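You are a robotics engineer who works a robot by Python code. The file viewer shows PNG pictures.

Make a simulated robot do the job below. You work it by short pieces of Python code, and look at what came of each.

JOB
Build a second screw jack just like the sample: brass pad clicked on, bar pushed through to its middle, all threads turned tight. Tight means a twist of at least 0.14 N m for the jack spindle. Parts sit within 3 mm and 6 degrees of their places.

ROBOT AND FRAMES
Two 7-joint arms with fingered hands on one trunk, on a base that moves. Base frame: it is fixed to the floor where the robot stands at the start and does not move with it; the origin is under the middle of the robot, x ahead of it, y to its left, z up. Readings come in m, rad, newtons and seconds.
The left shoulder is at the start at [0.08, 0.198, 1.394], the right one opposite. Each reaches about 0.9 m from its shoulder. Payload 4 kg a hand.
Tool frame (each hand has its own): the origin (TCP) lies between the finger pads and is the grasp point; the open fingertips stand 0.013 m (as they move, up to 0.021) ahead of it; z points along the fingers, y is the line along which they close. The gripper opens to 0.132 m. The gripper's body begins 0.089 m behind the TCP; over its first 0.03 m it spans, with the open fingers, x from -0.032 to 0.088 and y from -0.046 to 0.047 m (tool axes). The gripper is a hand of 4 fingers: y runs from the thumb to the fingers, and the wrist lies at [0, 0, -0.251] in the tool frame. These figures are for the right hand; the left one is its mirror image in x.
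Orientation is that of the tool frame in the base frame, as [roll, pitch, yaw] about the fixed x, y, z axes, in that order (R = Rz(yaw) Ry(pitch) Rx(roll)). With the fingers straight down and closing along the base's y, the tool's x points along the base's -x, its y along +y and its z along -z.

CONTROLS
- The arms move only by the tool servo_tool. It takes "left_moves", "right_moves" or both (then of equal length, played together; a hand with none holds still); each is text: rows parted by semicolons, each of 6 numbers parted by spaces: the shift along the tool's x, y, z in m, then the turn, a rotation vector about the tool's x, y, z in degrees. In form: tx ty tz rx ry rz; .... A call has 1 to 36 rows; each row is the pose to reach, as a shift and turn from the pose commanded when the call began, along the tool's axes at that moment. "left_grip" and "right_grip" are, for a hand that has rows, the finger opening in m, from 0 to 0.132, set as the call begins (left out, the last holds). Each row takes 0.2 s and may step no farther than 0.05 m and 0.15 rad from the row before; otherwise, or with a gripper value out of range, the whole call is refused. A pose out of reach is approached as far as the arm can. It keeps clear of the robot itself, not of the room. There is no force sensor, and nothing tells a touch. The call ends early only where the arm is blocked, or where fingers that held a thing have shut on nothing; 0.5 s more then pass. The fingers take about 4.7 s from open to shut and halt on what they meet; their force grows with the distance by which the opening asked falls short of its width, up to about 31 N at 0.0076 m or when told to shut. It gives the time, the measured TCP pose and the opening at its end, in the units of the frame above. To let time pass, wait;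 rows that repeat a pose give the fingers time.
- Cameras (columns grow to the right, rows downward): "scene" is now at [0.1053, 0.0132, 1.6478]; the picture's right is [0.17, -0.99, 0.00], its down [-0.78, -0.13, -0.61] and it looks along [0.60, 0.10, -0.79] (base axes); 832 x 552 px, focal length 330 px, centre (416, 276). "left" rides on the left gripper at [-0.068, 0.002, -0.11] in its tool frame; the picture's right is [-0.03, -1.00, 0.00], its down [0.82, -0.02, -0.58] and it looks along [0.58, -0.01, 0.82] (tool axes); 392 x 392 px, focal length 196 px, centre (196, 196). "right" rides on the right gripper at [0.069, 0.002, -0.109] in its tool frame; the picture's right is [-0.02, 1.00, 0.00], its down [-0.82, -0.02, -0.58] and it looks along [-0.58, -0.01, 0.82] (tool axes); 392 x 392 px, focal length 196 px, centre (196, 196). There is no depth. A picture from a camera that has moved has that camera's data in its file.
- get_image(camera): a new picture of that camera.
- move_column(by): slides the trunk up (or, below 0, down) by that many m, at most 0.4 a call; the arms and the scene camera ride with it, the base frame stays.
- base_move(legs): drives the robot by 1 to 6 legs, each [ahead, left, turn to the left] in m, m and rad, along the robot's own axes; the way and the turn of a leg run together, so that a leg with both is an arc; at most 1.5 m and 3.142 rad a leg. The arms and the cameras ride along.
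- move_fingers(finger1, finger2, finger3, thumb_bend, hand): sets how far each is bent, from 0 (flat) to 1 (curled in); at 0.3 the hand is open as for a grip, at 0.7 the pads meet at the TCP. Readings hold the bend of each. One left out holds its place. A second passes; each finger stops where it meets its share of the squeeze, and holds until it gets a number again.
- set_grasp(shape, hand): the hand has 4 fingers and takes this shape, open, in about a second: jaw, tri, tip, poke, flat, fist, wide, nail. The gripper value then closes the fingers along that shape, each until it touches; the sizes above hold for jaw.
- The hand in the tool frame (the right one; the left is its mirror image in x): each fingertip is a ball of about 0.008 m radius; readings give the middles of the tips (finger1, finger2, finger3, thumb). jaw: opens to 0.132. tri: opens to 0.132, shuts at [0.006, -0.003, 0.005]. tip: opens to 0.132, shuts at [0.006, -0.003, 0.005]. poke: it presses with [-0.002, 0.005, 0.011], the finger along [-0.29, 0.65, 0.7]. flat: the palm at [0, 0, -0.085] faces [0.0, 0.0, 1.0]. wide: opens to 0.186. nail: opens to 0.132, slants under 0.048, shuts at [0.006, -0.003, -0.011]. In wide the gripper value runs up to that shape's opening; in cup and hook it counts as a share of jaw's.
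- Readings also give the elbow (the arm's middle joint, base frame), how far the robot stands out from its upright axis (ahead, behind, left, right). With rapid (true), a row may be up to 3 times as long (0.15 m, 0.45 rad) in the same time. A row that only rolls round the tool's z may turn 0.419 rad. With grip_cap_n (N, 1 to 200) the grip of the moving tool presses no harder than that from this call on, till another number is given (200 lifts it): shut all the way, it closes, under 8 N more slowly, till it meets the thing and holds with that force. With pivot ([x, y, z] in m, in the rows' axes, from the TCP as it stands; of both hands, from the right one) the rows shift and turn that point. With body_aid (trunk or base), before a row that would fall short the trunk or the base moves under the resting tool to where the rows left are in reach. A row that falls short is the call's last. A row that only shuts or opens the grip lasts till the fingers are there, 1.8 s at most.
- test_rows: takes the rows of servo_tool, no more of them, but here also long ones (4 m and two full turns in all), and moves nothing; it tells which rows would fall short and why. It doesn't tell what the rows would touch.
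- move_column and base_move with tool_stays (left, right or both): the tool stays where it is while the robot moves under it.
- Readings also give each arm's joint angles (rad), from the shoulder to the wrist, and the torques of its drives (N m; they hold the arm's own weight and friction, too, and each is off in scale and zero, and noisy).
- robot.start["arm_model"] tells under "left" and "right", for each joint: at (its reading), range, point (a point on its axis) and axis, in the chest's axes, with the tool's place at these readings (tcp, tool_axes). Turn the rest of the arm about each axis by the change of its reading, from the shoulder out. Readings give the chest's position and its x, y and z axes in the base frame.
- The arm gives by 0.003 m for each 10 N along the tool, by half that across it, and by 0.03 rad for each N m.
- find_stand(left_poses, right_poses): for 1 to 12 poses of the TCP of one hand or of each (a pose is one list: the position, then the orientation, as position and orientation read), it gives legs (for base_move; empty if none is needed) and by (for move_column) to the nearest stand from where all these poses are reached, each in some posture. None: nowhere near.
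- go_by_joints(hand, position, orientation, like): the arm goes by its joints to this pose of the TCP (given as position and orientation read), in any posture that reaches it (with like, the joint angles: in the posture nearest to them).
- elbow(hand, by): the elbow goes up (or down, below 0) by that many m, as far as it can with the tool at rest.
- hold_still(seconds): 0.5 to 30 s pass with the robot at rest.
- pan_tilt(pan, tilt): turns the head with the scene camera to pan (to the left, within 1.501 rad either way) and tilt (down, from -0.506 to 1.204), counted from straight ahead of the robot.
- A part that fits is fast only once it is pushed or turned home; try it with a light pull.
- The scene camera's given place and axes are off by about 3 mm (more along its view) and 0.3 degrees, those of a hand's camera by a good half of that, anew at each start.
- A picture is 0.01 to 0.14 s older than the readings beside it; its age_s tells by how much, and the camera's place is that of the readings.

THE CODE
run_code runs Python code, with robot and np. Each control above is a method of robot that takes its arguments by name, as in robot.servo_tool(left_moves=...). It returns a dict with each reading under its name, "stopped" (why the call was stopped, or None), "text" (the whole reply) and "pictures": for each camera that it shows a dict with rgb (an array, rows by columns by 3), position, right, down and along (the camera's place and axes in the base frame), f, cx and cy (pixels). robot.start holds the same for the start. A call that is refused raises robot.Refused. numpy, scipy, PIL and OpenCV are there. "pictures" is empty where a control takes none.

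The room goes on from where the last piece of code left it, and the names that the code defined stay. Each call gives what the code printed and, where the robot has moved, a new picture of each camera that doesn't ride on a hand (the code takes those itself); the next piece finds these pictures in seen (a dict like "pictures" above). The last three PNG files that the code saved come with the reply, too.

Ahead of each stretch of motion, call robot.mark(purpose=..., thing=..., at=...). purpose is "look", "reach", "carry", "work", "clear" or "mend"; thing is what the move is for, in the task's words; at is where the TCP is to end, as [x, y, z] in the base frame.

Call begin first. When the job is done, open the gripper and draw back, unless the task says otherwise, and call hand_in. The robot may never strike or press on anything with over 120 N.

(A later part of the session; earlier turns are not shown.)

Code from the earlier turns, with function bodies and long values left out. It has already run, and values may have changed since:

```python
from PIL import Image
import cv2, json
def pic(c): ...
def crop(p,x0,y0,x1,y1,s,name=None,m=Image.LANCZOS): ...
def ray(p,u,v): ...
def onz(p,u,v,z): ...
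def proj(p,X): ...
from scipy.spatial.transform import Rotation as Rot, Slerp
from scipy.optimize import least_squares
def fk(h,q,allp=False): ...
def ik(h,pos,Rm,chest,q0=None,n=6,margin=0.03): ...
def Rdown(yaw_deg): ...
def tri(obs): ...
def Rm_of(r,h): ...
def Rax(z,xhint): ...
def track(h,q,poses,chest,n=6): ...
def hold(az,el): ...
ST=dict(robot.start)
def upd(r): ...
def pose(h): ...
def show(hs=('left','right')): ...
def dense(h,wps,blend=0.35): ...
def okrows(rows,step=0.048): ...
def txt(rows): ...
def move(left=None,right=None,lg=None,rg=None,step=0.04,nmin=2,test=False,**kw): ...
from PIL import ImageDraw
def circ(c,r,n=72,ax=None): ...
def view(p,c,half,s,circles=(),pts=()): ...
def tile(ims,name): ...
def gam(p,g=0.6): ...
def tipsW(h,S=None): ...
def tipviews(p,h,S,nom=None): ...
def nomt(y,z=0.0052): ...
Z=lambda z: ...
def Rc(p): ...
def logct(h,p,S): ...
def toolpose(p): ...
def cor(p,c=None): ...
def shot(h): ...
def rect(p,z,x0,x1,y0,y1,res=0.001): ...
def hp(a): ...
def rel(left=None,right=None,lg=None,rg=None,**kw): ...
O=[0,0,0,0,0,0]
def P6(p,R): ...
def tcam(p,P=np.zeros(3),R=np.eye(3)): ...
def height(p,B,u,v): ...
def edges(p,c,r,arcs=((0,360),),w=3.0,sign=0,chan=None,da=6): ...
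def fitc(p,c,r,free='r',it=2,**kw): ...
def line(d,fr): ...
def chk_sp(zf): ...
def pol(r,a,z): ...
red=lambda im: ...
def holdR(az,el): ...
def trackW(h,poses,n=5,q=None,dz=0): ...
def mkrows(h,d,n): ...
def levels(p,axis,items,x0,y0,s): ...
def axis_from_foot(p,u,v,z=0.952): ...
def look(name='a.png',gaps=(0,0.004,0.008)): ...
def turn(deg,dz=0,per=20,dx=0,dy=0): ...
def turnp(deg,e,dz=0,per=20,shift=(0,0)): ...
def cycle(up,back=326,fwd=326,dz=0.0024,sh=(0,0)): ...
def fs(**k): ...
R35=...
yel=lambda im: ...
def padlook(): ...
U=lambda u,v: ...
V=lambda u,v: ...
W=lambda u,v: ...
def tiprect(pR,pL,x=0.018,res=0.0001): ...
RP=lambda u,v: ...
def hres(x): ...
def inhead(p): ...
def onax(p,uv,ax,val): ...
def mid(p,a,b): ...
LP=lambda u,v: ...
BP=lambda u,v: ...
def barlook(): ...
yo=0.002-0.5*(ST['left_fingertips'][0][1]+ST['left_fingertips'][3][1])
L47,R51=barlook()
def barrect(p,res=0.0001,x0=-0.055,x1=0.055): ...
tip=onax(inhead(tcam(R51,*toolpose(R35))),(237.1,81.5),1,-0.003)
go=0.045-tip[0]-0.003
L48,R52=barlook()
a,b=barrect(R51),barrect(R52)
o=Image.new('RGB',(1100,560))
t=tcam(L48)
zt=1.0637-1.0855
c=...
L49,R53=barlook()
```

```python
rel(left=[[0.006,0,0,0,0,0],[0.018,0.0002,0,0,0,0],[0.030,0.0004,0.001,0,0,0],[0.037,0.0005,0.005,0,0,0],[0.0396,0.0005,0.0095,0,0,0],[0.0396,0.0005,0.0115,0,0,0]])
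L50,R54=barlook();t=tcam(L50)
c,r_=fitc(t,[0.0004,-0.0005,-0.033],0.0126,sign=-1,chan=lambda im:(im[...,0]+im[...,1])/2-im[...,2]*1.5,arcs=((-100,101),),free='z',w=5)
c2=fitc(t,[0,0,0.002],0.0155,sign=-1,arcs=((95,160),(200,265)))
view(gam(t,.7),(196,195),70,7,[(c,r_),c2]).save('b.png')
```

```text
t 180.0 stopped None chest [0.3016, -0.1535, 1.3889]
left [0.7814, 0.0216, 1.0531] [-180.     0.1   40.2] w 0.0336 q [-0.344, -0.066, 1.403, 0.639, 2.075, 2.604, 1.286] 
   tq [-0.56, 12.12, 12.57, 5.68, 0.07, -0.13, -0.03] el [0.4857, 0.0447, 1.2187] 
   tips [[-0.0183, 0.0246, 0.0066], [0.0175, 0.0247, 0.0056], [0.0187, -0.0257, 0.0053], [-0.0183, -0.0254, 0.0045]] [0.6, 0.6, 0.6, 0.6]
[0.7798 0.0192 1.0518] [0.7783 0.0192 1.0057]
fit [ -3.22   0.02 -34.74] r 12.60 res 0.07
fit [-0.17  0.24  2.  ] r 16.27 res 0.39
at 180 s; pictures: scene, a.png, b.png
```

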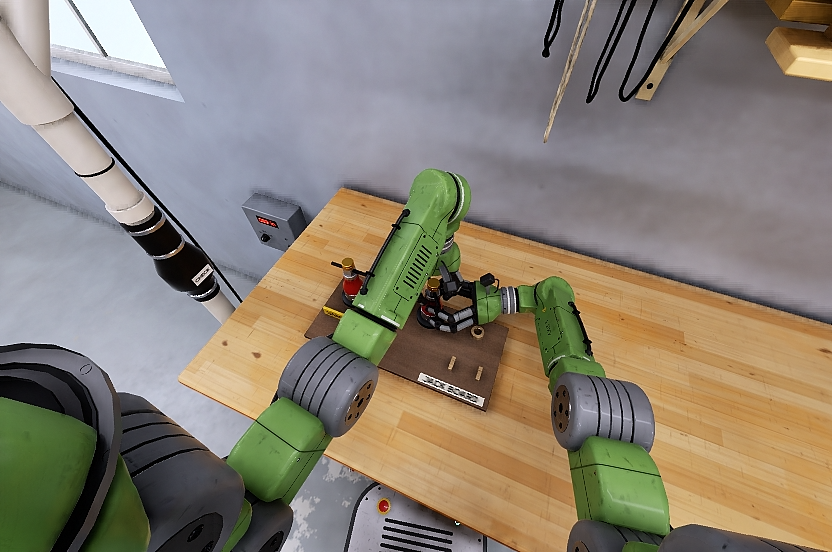

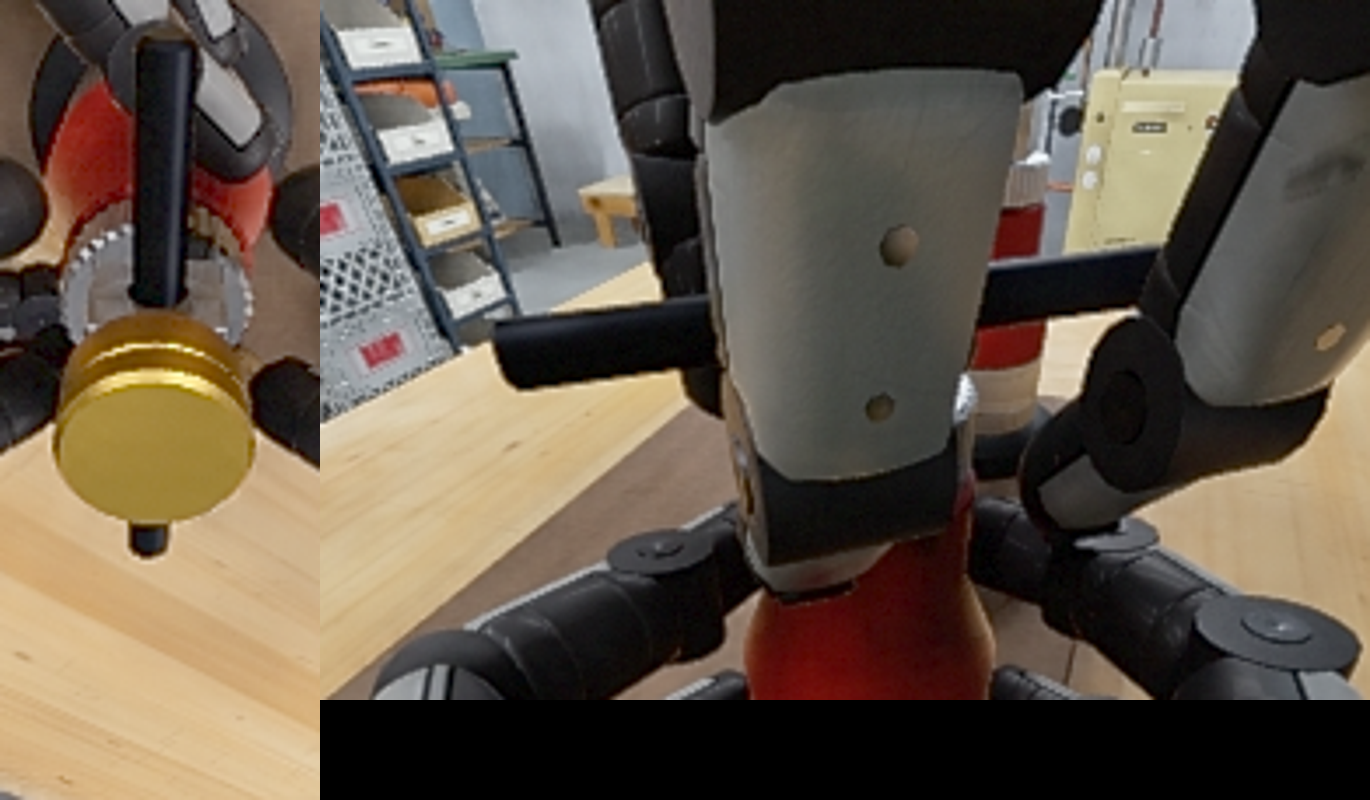

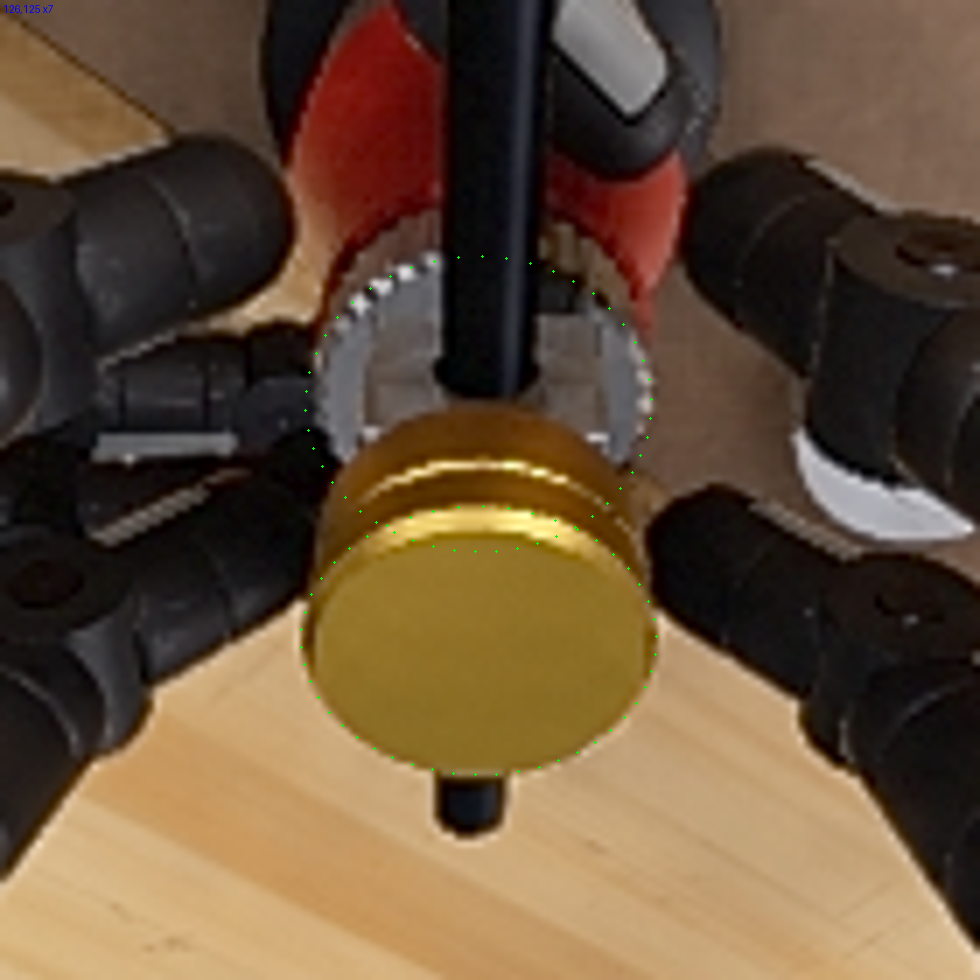

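```python
robot.mark(purpose='work',thing='jack spindle: turn tight by the bar',at=[0.779,0.02,1.064])
rel(left=[[-0.0015,0,-0.005,0,0,0],[-0.003,0.0002,-0.010,0,0,0],[-0.003,0.0003,-0.0118,0,0,0]],lg=0.013)
def tlook(name='a.png'):
    l=shot('left');p=shot('right');print(toolpose(l)[0],toolpose(p)[0],'right tq',ST['right_joint torques'],ST['right_fingertips'])
    tile([crop(gam(l,.6),126,95,266,275,4,None,Image.BICUBIC),crop(gam(p,.7),60,0,330,280,2.6,None,Image.BICUBIC)],name);return l,p
L51,R55=tlook('a.png')
rel(left=turn(32,0,per=8))
L52,R56=tlook('b.png')
```

```text
t 181.1 stopped None chest [0.3016, -0.1535, 1.3889]
left [0.7786, 0.0178, 1.0644] [180.    0.1  40.2] w 0.0154 q [-0.349, -0.072, 1.452, 0.613, 2.044, 2.641, 1.26] 
   tq [-0.33, 12.36, 11.88, 5.12, -0.05, -0.04, -0.1] el [0.4834, 0.047, 1.2241] 
   tips [[-0.0177, 0.0098, 0.0032], [0.0177, 0.0103, 0.0029], [0.0182, -0.0111, 0.0019], [-0.0199, -0.0114, 0.0032]] [0.7, 0.69, 0.69, 0.66]
[0.7772 0.0179 1.0639] [0.7783 0.0192 1.0057] right tq [0.71, 12.43, 12.76, 5.8, 1.37, 0.64, -0.12] [[0.0177, 0.0214, 0.0045], [-0.0185, 0.0288, 0.0051], [-0.0183, -0.0295, 0.0044], [0.0192, -0.0212, 0.005]]
t 182.4 stopped None chest [0.3014, -0.1534, 1.3889]
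left [0.7787, 0.0187, 1.0638] [-180.     0.3    8.2] w 0.0139 q [-0.351, -0.077, 1.525, 0.501, 2.115, 2.555, 0.775] 
   tq [-0.86, 11.73, 11.47, 5.58, 0.12, -0.08, -0.12] el [0.4817, 0.042, 1.236] 
   tips [[-0.0175, 0.0112, 0.0032], [0.0182, 0.0112, 0.0029], [0.018, -0.0121, 0.0041], [-0.0186, -0.0127, 0.0039]] [0.69, 0.69, 0.68, 0.66]
[0.7781 0.018  1.0647] [0.7783 0.0193 1.0057] right tq [0.62, 12.61, 12.98, 5.22, 1.24, 0.53, -0.11] [[0.0178, 0.0212, 0.0051], [-0.018, 0.0291, 0.0039], [-0.0183, -0.0295, 0.0044], [0.0184, -0.0218, 0.0049]]
at 182 s; pictures: scene, a.png, b.png
```

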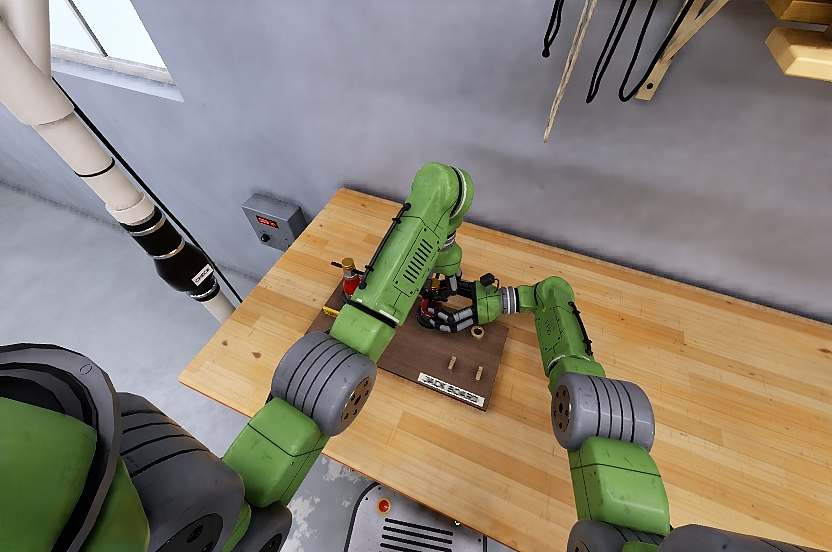

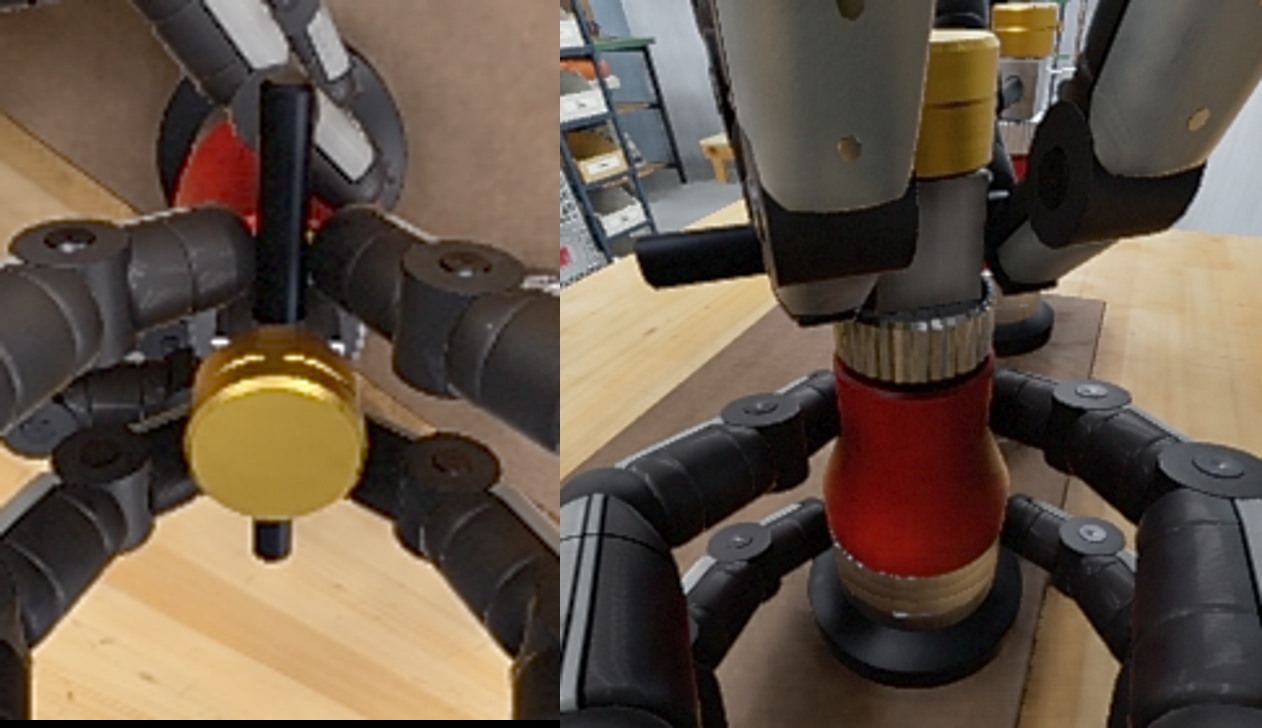

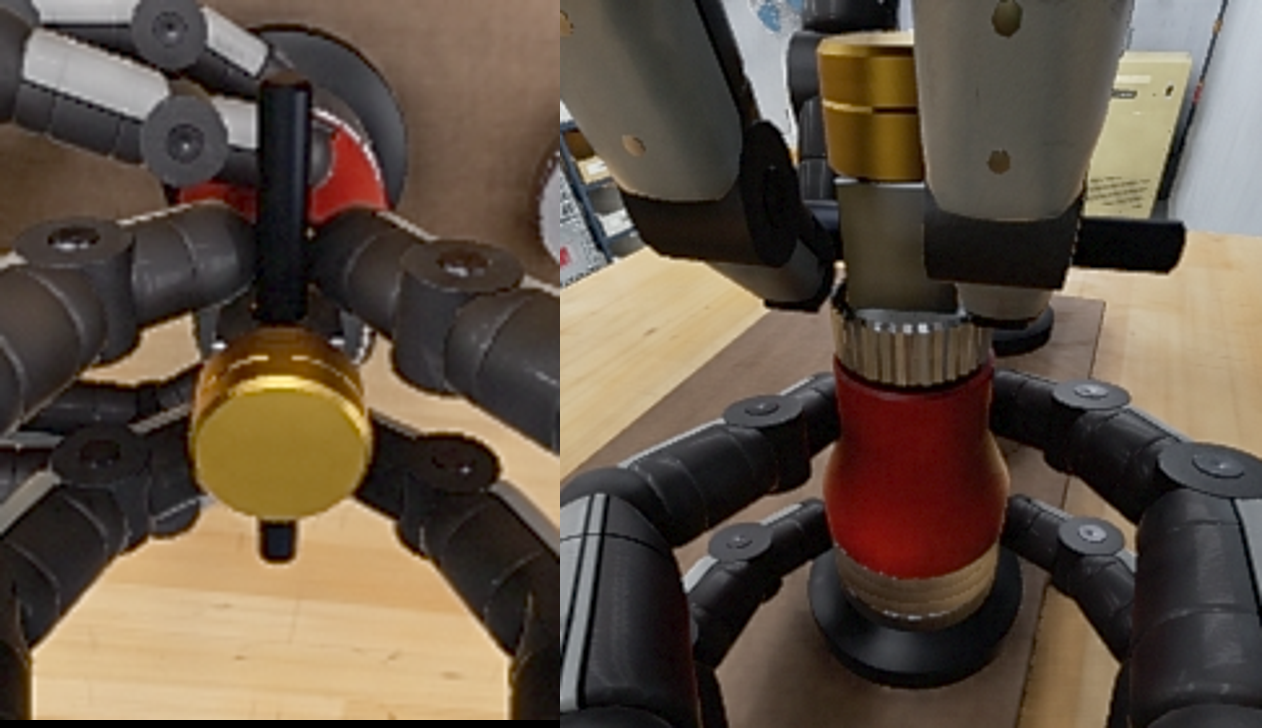

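```python
tot=32
for k in range(4):
    rel(left=turn(36,0.0002,per=12));tot+=36
    print('total',tot,'twist',-(ST['left_joint torques'][6]+0.11))
    if ST['left_joint torques'][6]<-0.2 or ST['stopped']: break
L53,R57=tlook('a.png')
```

```text
t 183.5 stopped None chest [0.3, -0.1529, 1.385]
left [0.7795, 0.0189, 1.0643] [180.    0.2 -27.8] w 0.0126 q [-0.353, -0.077, 1.567, 0.454, 2.131, 2.532, 0.164] 
   tq [-0.86, 12.24, 11.97, 6.01, 0.16, -0.04, -0.11] el [0.4816, 0.0448, 1.2388] 
   tips [[-0.0183, 0.0154, 0.006], [0.0172, 0.0135, 0.005], [0.018, -0.0164, 0.0057], [-0.0187, -0.0143, 0.0049]] [0.65, 0.66, 0.65, 0.66]
total 68 twist -0.0
t 184.6 stopped None chest [0.3001, -0.153, 1.385]
left [0.78, 0.0184, 1.0645] [180.   0. -64.] w 0.0126 q [-0.353, -0.086, 1.648, 0.34, 2.203, 2.44, -0.396] 
   tq [-0.81, 12.11, 12.67, 6.03, 0.13, 0.04, -0.08] el [0.4765, 0.0491, 1.251] 
   tips [[-0.0182, 0.0155, 0.0051], [0.0172, 0.0135, 0.005], [0.0185, -0.0143, 0.0045], [-0.0187, -0.0143, 0.0049]] [0.66, 0.66, 0.67, 0.66]
total 104 twist -0.03
t 185.7 stopped None chest [0.3021, -0.1541, 1.3814]
left [0.7795, 0.0187, 1.064] [179.7   0.  -99.9] w 0.0127 q [-0.353, -0.075, 1.684, 0.276, 2.218, 2.417, -1.009] 
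   tq [-0.48, 12.12, 12.33, 5.85, 0.04, -0.21, -0.11] el [0.4774, 0.0455, 1.2577] 
   tips [[-0.0182, 0.0155, 0.0051], [0.0172, 0.0135, 0.005], [0.0185, -0.0143, 0.0045], [-0.0187, -0.0143, 0.0049]] [0.66, 0.66, 0.66, 0.66]
total 140 twist -0.0
t 186.8 stopped None chest [0.3023, -0.1536, 1.3801]
left [0.7789, 0.0181, 1.0639] [ 179.9   -0.2 -135.8] w 0.0123 q [-0.351, -0.075, 1.59, 0.426, 2.131, 2.534, -1.723] 
   tq [-0.38, 11.67, 12.58, 5.86, 0.06, -0.06, -0.08] el [0.4783, 0.0422, 1.2398] 
   tips [[-0.0176, 0.016, 0.0063], [0.0172, 0.0135, 0.005], [0.018, -0.0152, 0.0055], [-0.0187, -0.0143, 0.0049]] [0.65, 0.66, 0.66, 0.66]
total 176 twist -0.03
[0.7783 0.0156 1.0646] [0.7786 0.0192 1.0057] right tq [0.32, 12.38, 13.37, 5.36, 1.26, 0.6, -0.2] [[0.0181, 0.0217, 0.0055], [-0.0181, 0.0285, 0.0057], [-0.0183, -0.0295, 0.0044], [0.0185, -0.0207, 0.005]]
at 187 s; pictures: scene, a.png
```

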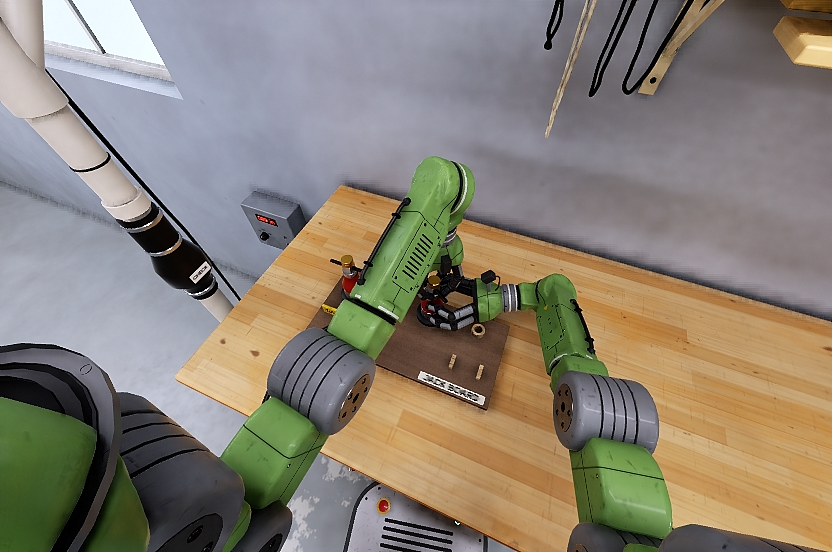

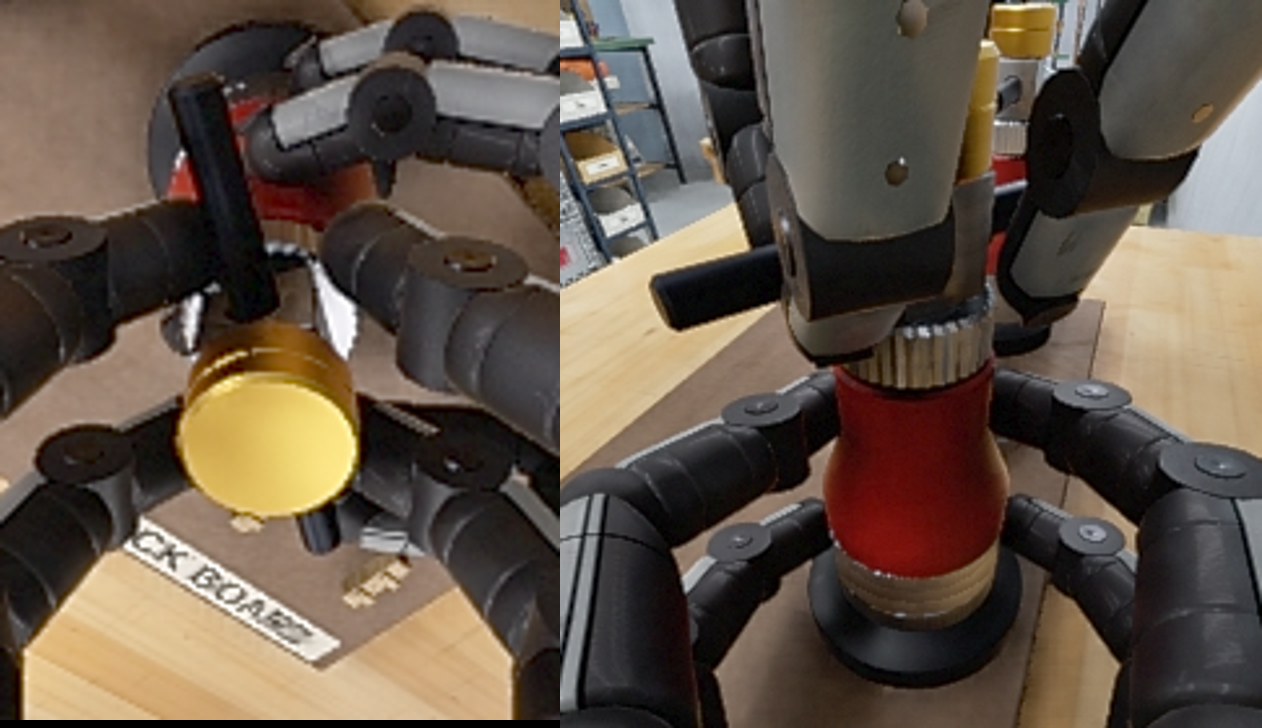

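```python
tile([crop(gam(p,.5),160,115,232,170,6,None,Image.BICUBIC) for p in (R55,R56,R57)],'a.png')
for p in (R55,R56,R57):
    a=p['rgb'][142:160,196:206].astype(float).mean(1);print(np.round(a[:,0]).astype(int));print(np.round(a[:,1]).astype(int));print()
```

```text
[46 47 47 48 34  8  1  2  5 12 17 29 45 49 50 49 50 50]
[36 36 36 37 25  4  0  1  0  2  0  1  6  3  3  2  3  2]

[54 56 57 57 59 42 11  3  7 21 33 38 46 50 51 51 50 52]
[42 43 43 44 46 32  6  0  0  2  4  3  4  4  3  3  2  3]

[60 61 63 65 67 69 52 15  5 11 15 19 32 39 41 42 42 44]
[45 46 46 47 49 52 38  7  0  2  1  0  3  4  4  3  2  3]
at 187 s; pictures: a.png
```

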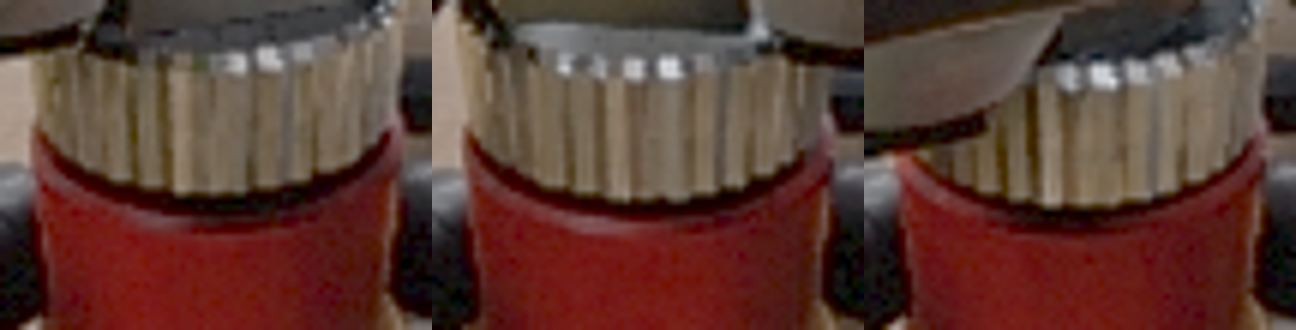

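```python
for k in range(3):
    rel(left=turn(22,0.0001,per=11));tot+=22
    print('total',tot,'twist',-(ST['left_joint torques'][6]+0.11))
    if ST['left_joint torques'][6]<-0.2 or ST['stopped']: break
L54,R58=tlook('a.png')
tile([crop(gam(p,.5),160,115,232,170,8,None,Image.BICUBIC) for p in (R57,R58)],'b.png')
```

```text
t 187.8 stopped None chest [0.3011, -0.152, 1.3779]
left [0.7789, 0.0185, 1.0631] [-179.9   -0.1 -157.6] w 0.0139 q [-0.351, -0.08, 1.58, 0.454, 2.122, 2.545, -2.112] 
   tq [-0.76, 13.44, 13.18, 6.35, -0.09, -0.34, -0.25] el [0.4782, 0.0435, 1.2324] 
   tips [[-0.0183, 0.0165, 0.0063], [0.0172, 0.0135, 0.005], [0.0176, -0.0162, 0.0054], [-0.0187, -0.0143, 0.0049]] [0.65, 0.66, 0.64, 0.66]
total 198 twist 0.14
[0.7779 0.0169 1.0623] [0.7793 0.02   1.0041] right tq [1.15, 11.9, 12.07, 5.13, 0.53, 0.34, -0.16] [[0.018, 0.0208, 0.0035], [-0.0176, 0.0291, 0.0033], [-0.0183, -0.0295, 0.0044], [0.0181, -0.0214, 0.0049]]
at 188 s; pictures: scene, a.png, b.png
```

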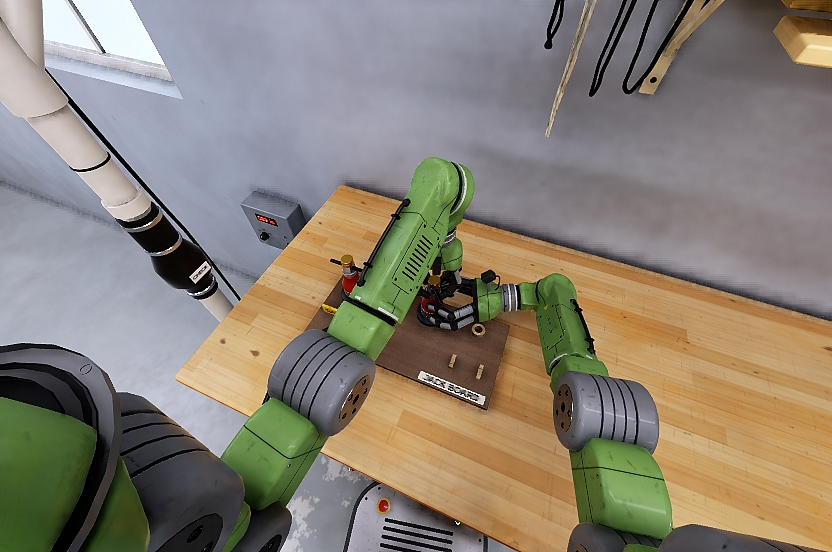

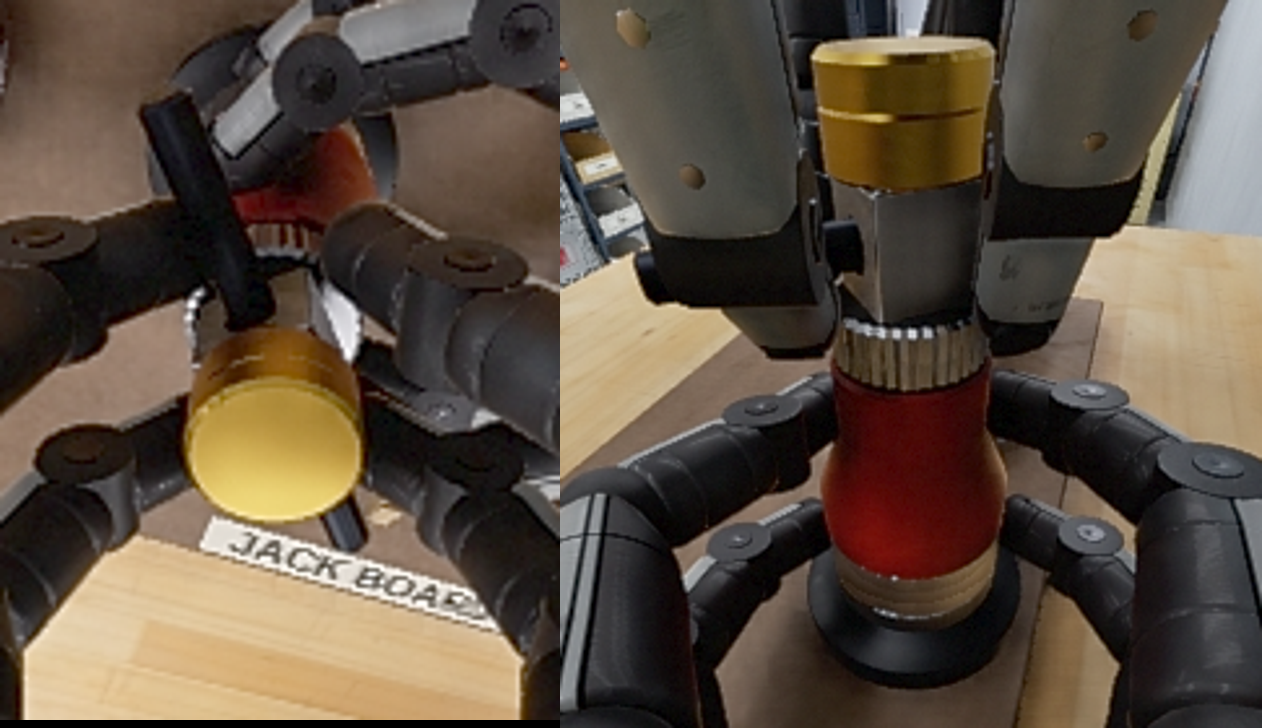

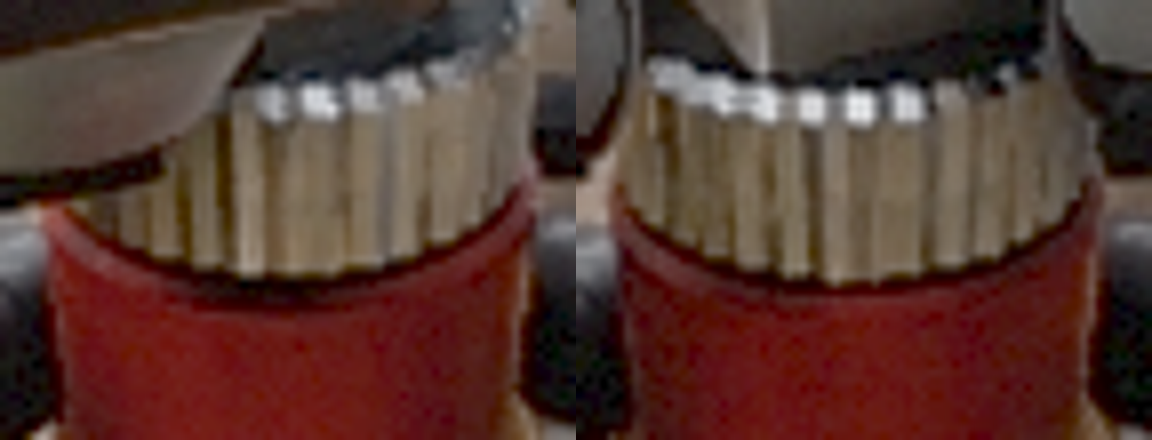

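```python
rel(right=[O],rg=0.0,grip_cap_n=22)
for k in range(3):
    rel(left=turn(7,-0.0006,per=3.5));tot+=7
    print('total',tot,'twist',-(ST['left_joint torques'][6]+0.11))
    if ST['left_joint torques'][6]<-0.37 or ST['stopped']: break
L55,R59=tlook('a.png')
tile([crop(gam(p,.5),160,115,232,170,8,None,Image.BICUBIC) for p in (R58,R59)],'b.png')
```

```text
t 188.5 stopped None chest [0.3009, -0.152, 1.3779]
right [0.7795, 0.019, 1.0036] [178.  -79.3 113.8] w 0.0334 q [0.014, 0.051, 1.161, 0.024, 2.011, -1.991, 0.297] 
   tq [1.53, 10.93, 11.92, 4.91, 0.35, 0.49, -0.15] el [0.6, -0.2777, 1.1865] 
   tips [[0.018, 0.0208, 0.0035], [-0.0181, 0.0285, 0.0039], [-0.0183, -0.0295, 0.0044], [0.0199, -0.0206, 0.005]] [0.63, 0.58, 0.58, 0.62]
t 189.4 stopped None chest [0.3004, -0.1525, 1.3805]
left [0.7787, 0.0183, 1.0634] [-180.    -0.3 -164.2] w 0.0127 q [-0.351, -0.075, 1.553, 0.48, 2.107, 2.567, -2.246] 
   tq [0.43, 13.03, 13.7, 6.21, -0.21, -0.38, -0.3] el [0.4827, 0.0424, 1.2351] 
   tips [[-0.0177, 0.0144, 0.0052], [0.0172, 0.0135, 0.005], [0.0187, -0.0172, 0.0064], [-0.0187, -0.0143, 0.0049]] [0.66, 0.66, 0.65, 0.66]
total 205 twist 0.19
t 190.3 stopped None chest [0.3007, -0.1526, 1.3804]
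left [0.7785, 0.0194, 1.0627] [-180.    -0.1 -171.4] w 0.0128 q [-0.353, -0.082, 1.576, 0.457, 2.124, 2.541, -2.347] 
   tq [0.43, 14.43, 14.26, 6.06, -0.37, -0.4, -0.45] el [0.4793, 0.0446, 1.2362] 
   tips [[-0.0182, 0.0144, 0.0056], [0.0172, 0.0135, 0.005], [0.0182, -0.0156, 0.0068], [-0.0187, -0.0143, 0.0049]] [0.66, 0.66, 0.65, 0.66]
total 212 twist 0.34
[0.7773 0.0166 1.0629] [0.7785 0.0209 1.0046] right tq [2.01, 11.12, 11.93, 4.97, 0.38, 0.5, -0.15] [[0.0192, 0.0203, 0.0037], [-0.0181, 0.0285, 0.0039], [-0.0183, -0.0295, 0.0044], [0.0199, -0.0206, 0.005]]
at 190 s; pictures: scene, a.png, b.png
```

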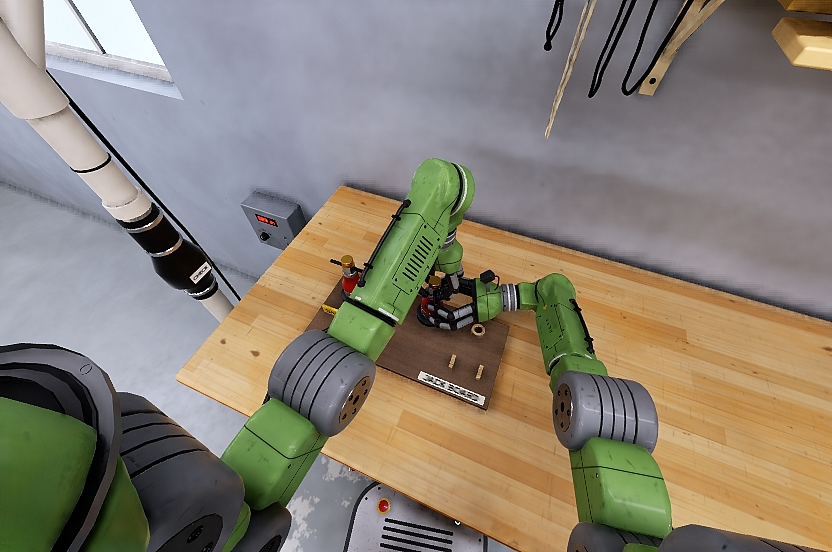

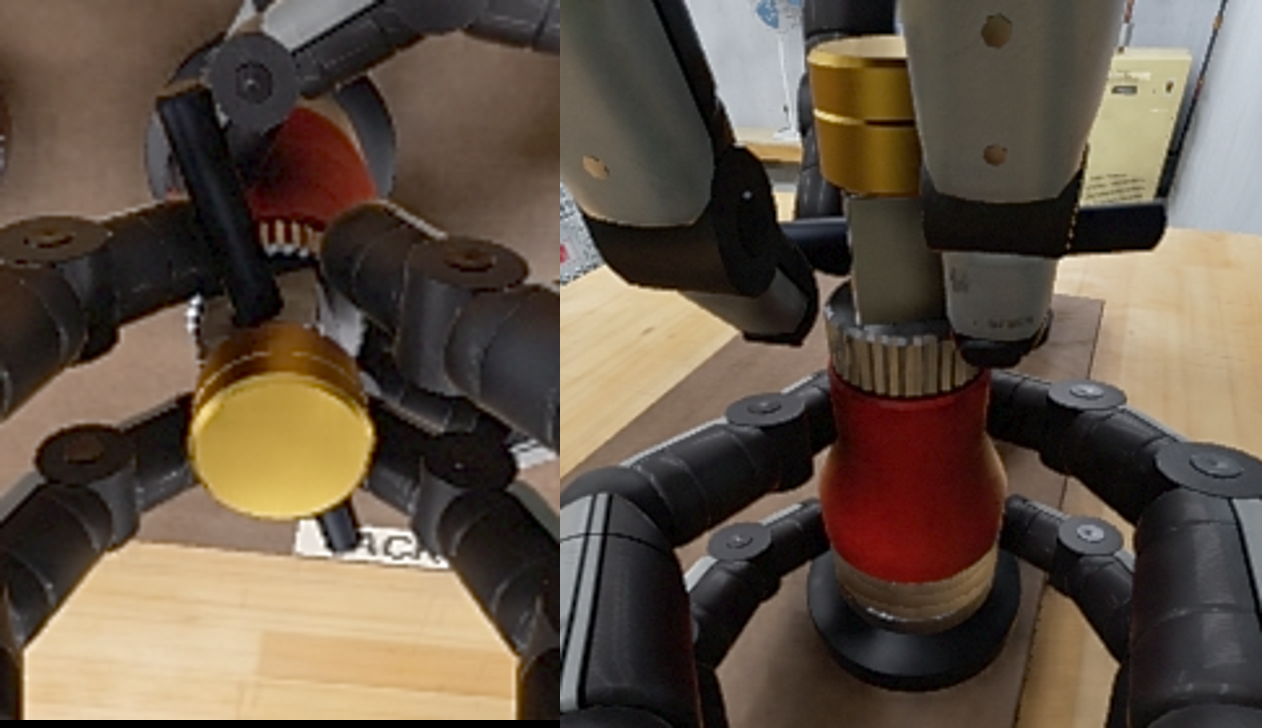

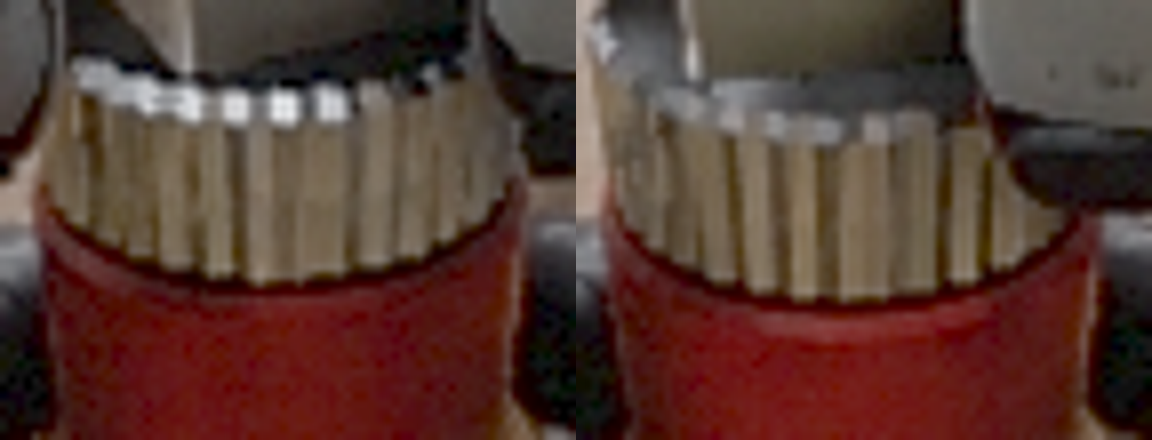

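```python
robot.mark(purpose='clear',thing='bar and spindle',at=[0.779,0.019,1.08])
rel(left=[O,[0,0,0,0,0,-3],[0,0,-0.001,0,0,-9],[0,0,-0.004,0,0,-15],[0,0,-0.011,0,0,-19],[0,0,-0.02,0,0,-20]],lg=0.05)
L56,R60=tlook('a.png')
crop(gam(R60,.7),60,0,330,200,4.5,'r.png',Image.BICUBIC);crop(gam(L56,.6),146,95,246,245,7,'l.png',Image.BICUBIC)
```

```text
t 192.6 stopped None chest [0.2999, -0.1527, 1.3804]
left [0.7781, 0.0195, 1.0855] [ 179.9   -0.1 -151.9] w 0.0496 q [-0.353, -0.045, 1.587, 0.456, 2.028, 2.66, -2.105] 
   tq [-0.06, 12.73, 12.27, 5.34, -0.04, 0.02, -0.12] el [0.4852, 0.0425, 1.2435] 
   tips [[-0.0183, 0.0333, 0.0053], [0.0182, 0.0333, 0.0047], [0.018, -0.0327, 0.0051], [-0.0193, -0.0331, 0.0052]] [0.55, 0.55, 0.55, 0.55]
[0.7776 0.0166 1.0856] [0.7789 0.0192 1.0038] right tq [1.08, 11.39, 11.41, 4.53, 0.39, 0.47, -0.14] [[0.0192, 0.0203, 0.0037], [-0.0181, 0.0285, 0.0039], [-0.0184, -0.0281, 0.004], [0.0175, -0.02, 0.0048]]
at 193 s; pictures: scene, a.png, r.png, l.png
```

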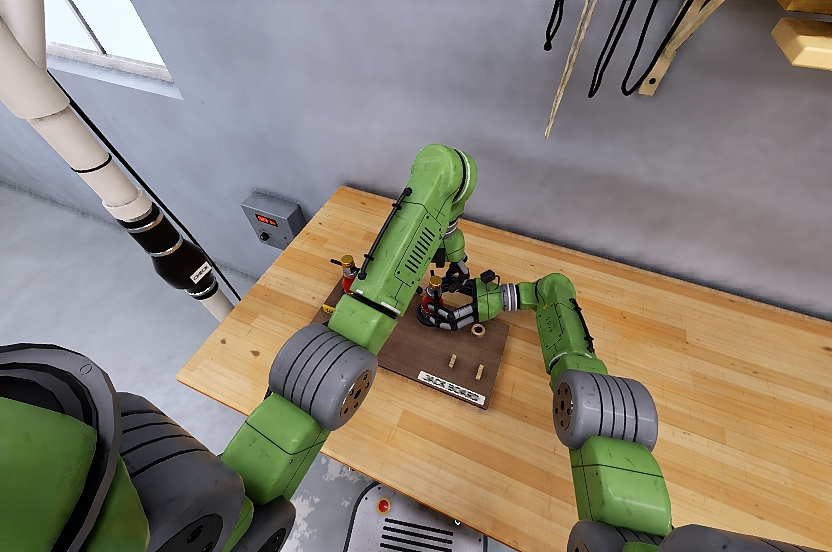

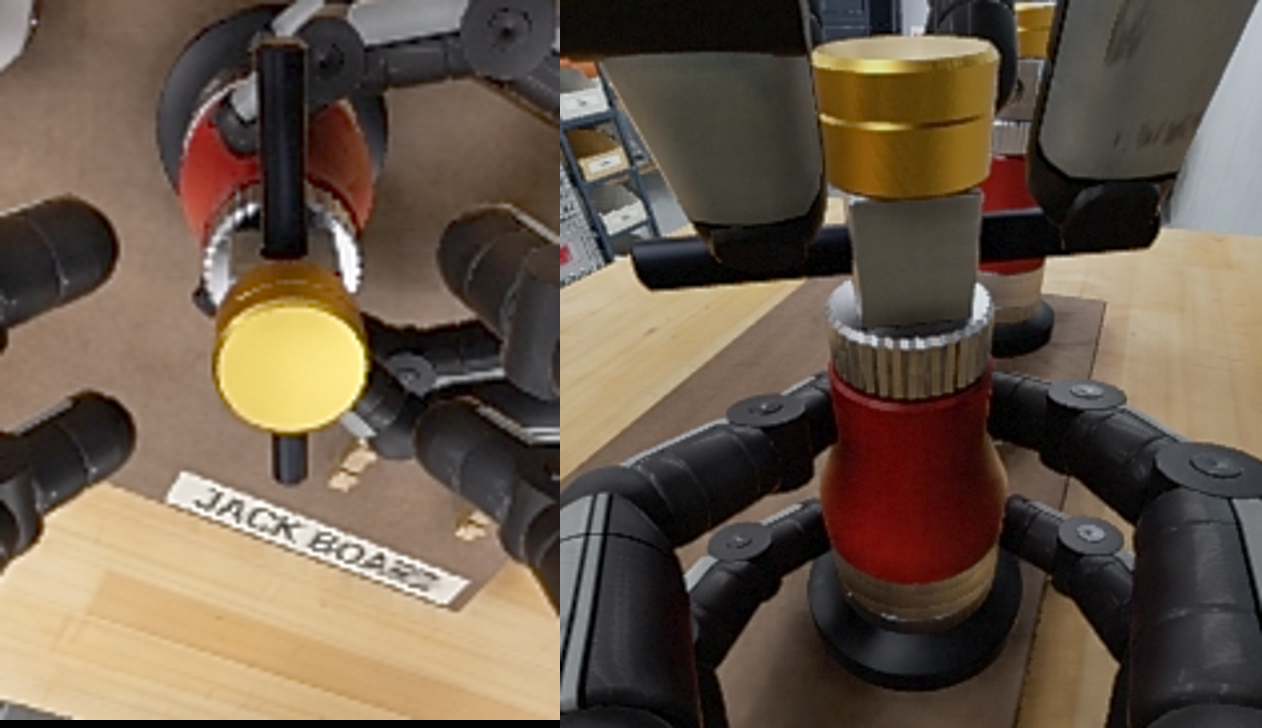

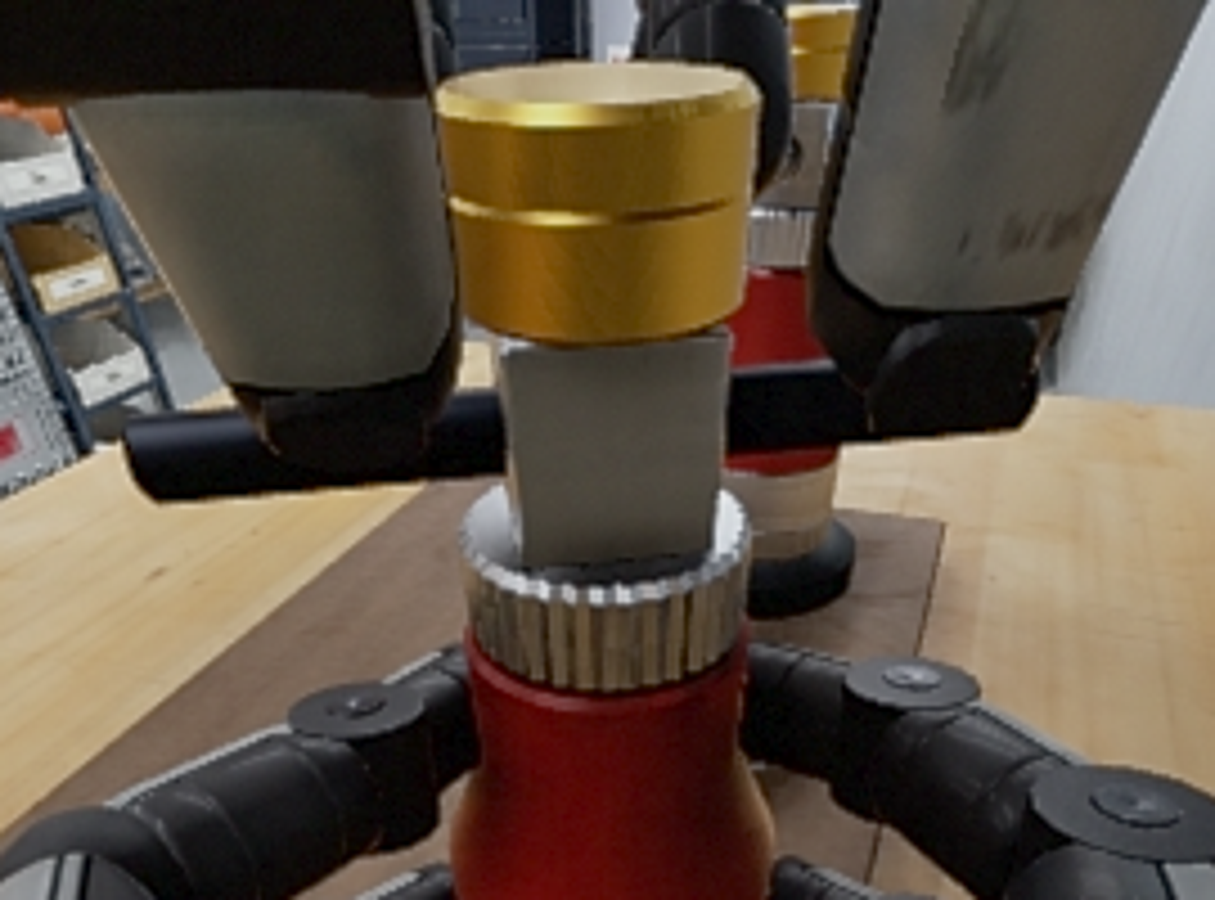

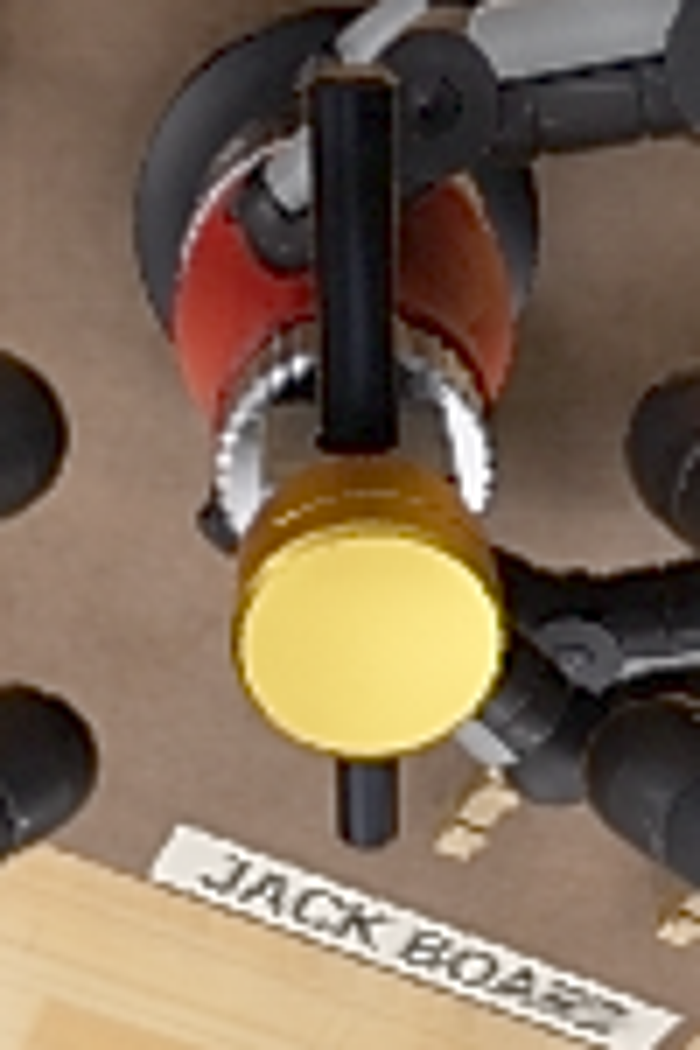

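```python
t=tcam(L56);LP=lambda u,v:(146+u/7,95+v/7);zb=1.0855-1.0605
a,b=onz(t,*LP(354,66),zb),onz(t,*LP(367,848),zb-0.003);f=onz(t,*LP(355,398),zb+0.0098)
print(a,b,np.linalg.norm((a-b)[:2]),'mid',(a+b)/2,'head centre',f+[0.0098,0,0])
d=pose('left')[1]@(b-a);az=np.arctan2(-d[1],-d[0]);print(np.degrees(az))
qR=tcam(R60,*toolpose(R35));RP=lambda u,v:np.array([60+u/4.5,v/4.5])
obs=[((-1,-1,1),RP(503,347)),((1,-1,1),RP(733,331)),((-1,-1,-1),RP(522,568)),((1,-1,-1),RP(714,551))]
s=least_squares(lambda x:hres(np.r_[x[:3],az,0.0098]),[0.777,0.02,1.06],x_scale=1e-3);print(s.x,s.fun.round(1))
HC=s.x;HR=Rot.from_euler('z',az).as_matrix();barrect(R60).save('b.png')
```

```text
[-0.0446 -0.      0.025 ] [ 0.045  -0.0041  0.022 ] 0.08965330132198517 mid [ 0.0002 -0.0021  0.0235] head centre [ 0.0006 -0.0011  0.0348]
30.75094277851449
[0.7788 0.0165 1.0581] [-0.2 -0.1 -0.5 -0.1  0.4  0.3  0.4 -0. ]
at 193 s; pictures: b.png
```

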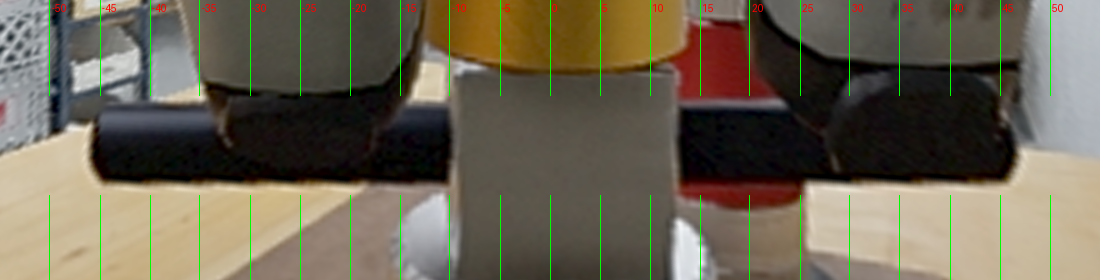

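```python
robot.mark(purpose='clear',thing='finished jack',at=[0.815,-0.062,1.03])
rel(right=[O],rg=0.085)
if ST['right_width']<0.07: rel(right=[O])
L57,R61=tlook('a.png');crop(gam(R61,.7),60,0,330,280,4,'r.png',Image.BICUBIC)
```

```text
t 194.2 stopped None chest [0.3014, -0.1532, 1.3813]
right [0.7801, 0.0189, 1.0045] [178.2 -79.7 113.8] w 0.0853 q [0.014, 0.072, 1.133, 0.021, 2.019, -2.004, 0.291] 
   tq [0.47, 12.6, 12.59, 5.21, 1.08, 0.4, -0.09] el [0.6025, -0.2788, 1.1881] 
   tips [[0.0172, 0.0497, 0.0047], [-0.0178, 0.0522, 0.0054], [-0.018, -0.0518, 0.0049], [0.0196, -0.05, 0.0045]] [0.45, 0.43, 0.43, 0.45]
[0.7777 0.0163 1.0858] [0.78   0.019  1.0043] right tq [0.47, 12.6, 12.59, 5.21, 1.08, 0.4, -0.09] [[0.0172, 0.0497, 0.0047], [-0.0178, 0.0522, 0.0054], [-0.018, -0.0518, 0.0049], [0.0196, -0.05, 0.0045]]
at 194 s; pictures: scene, a.png, r.png
```

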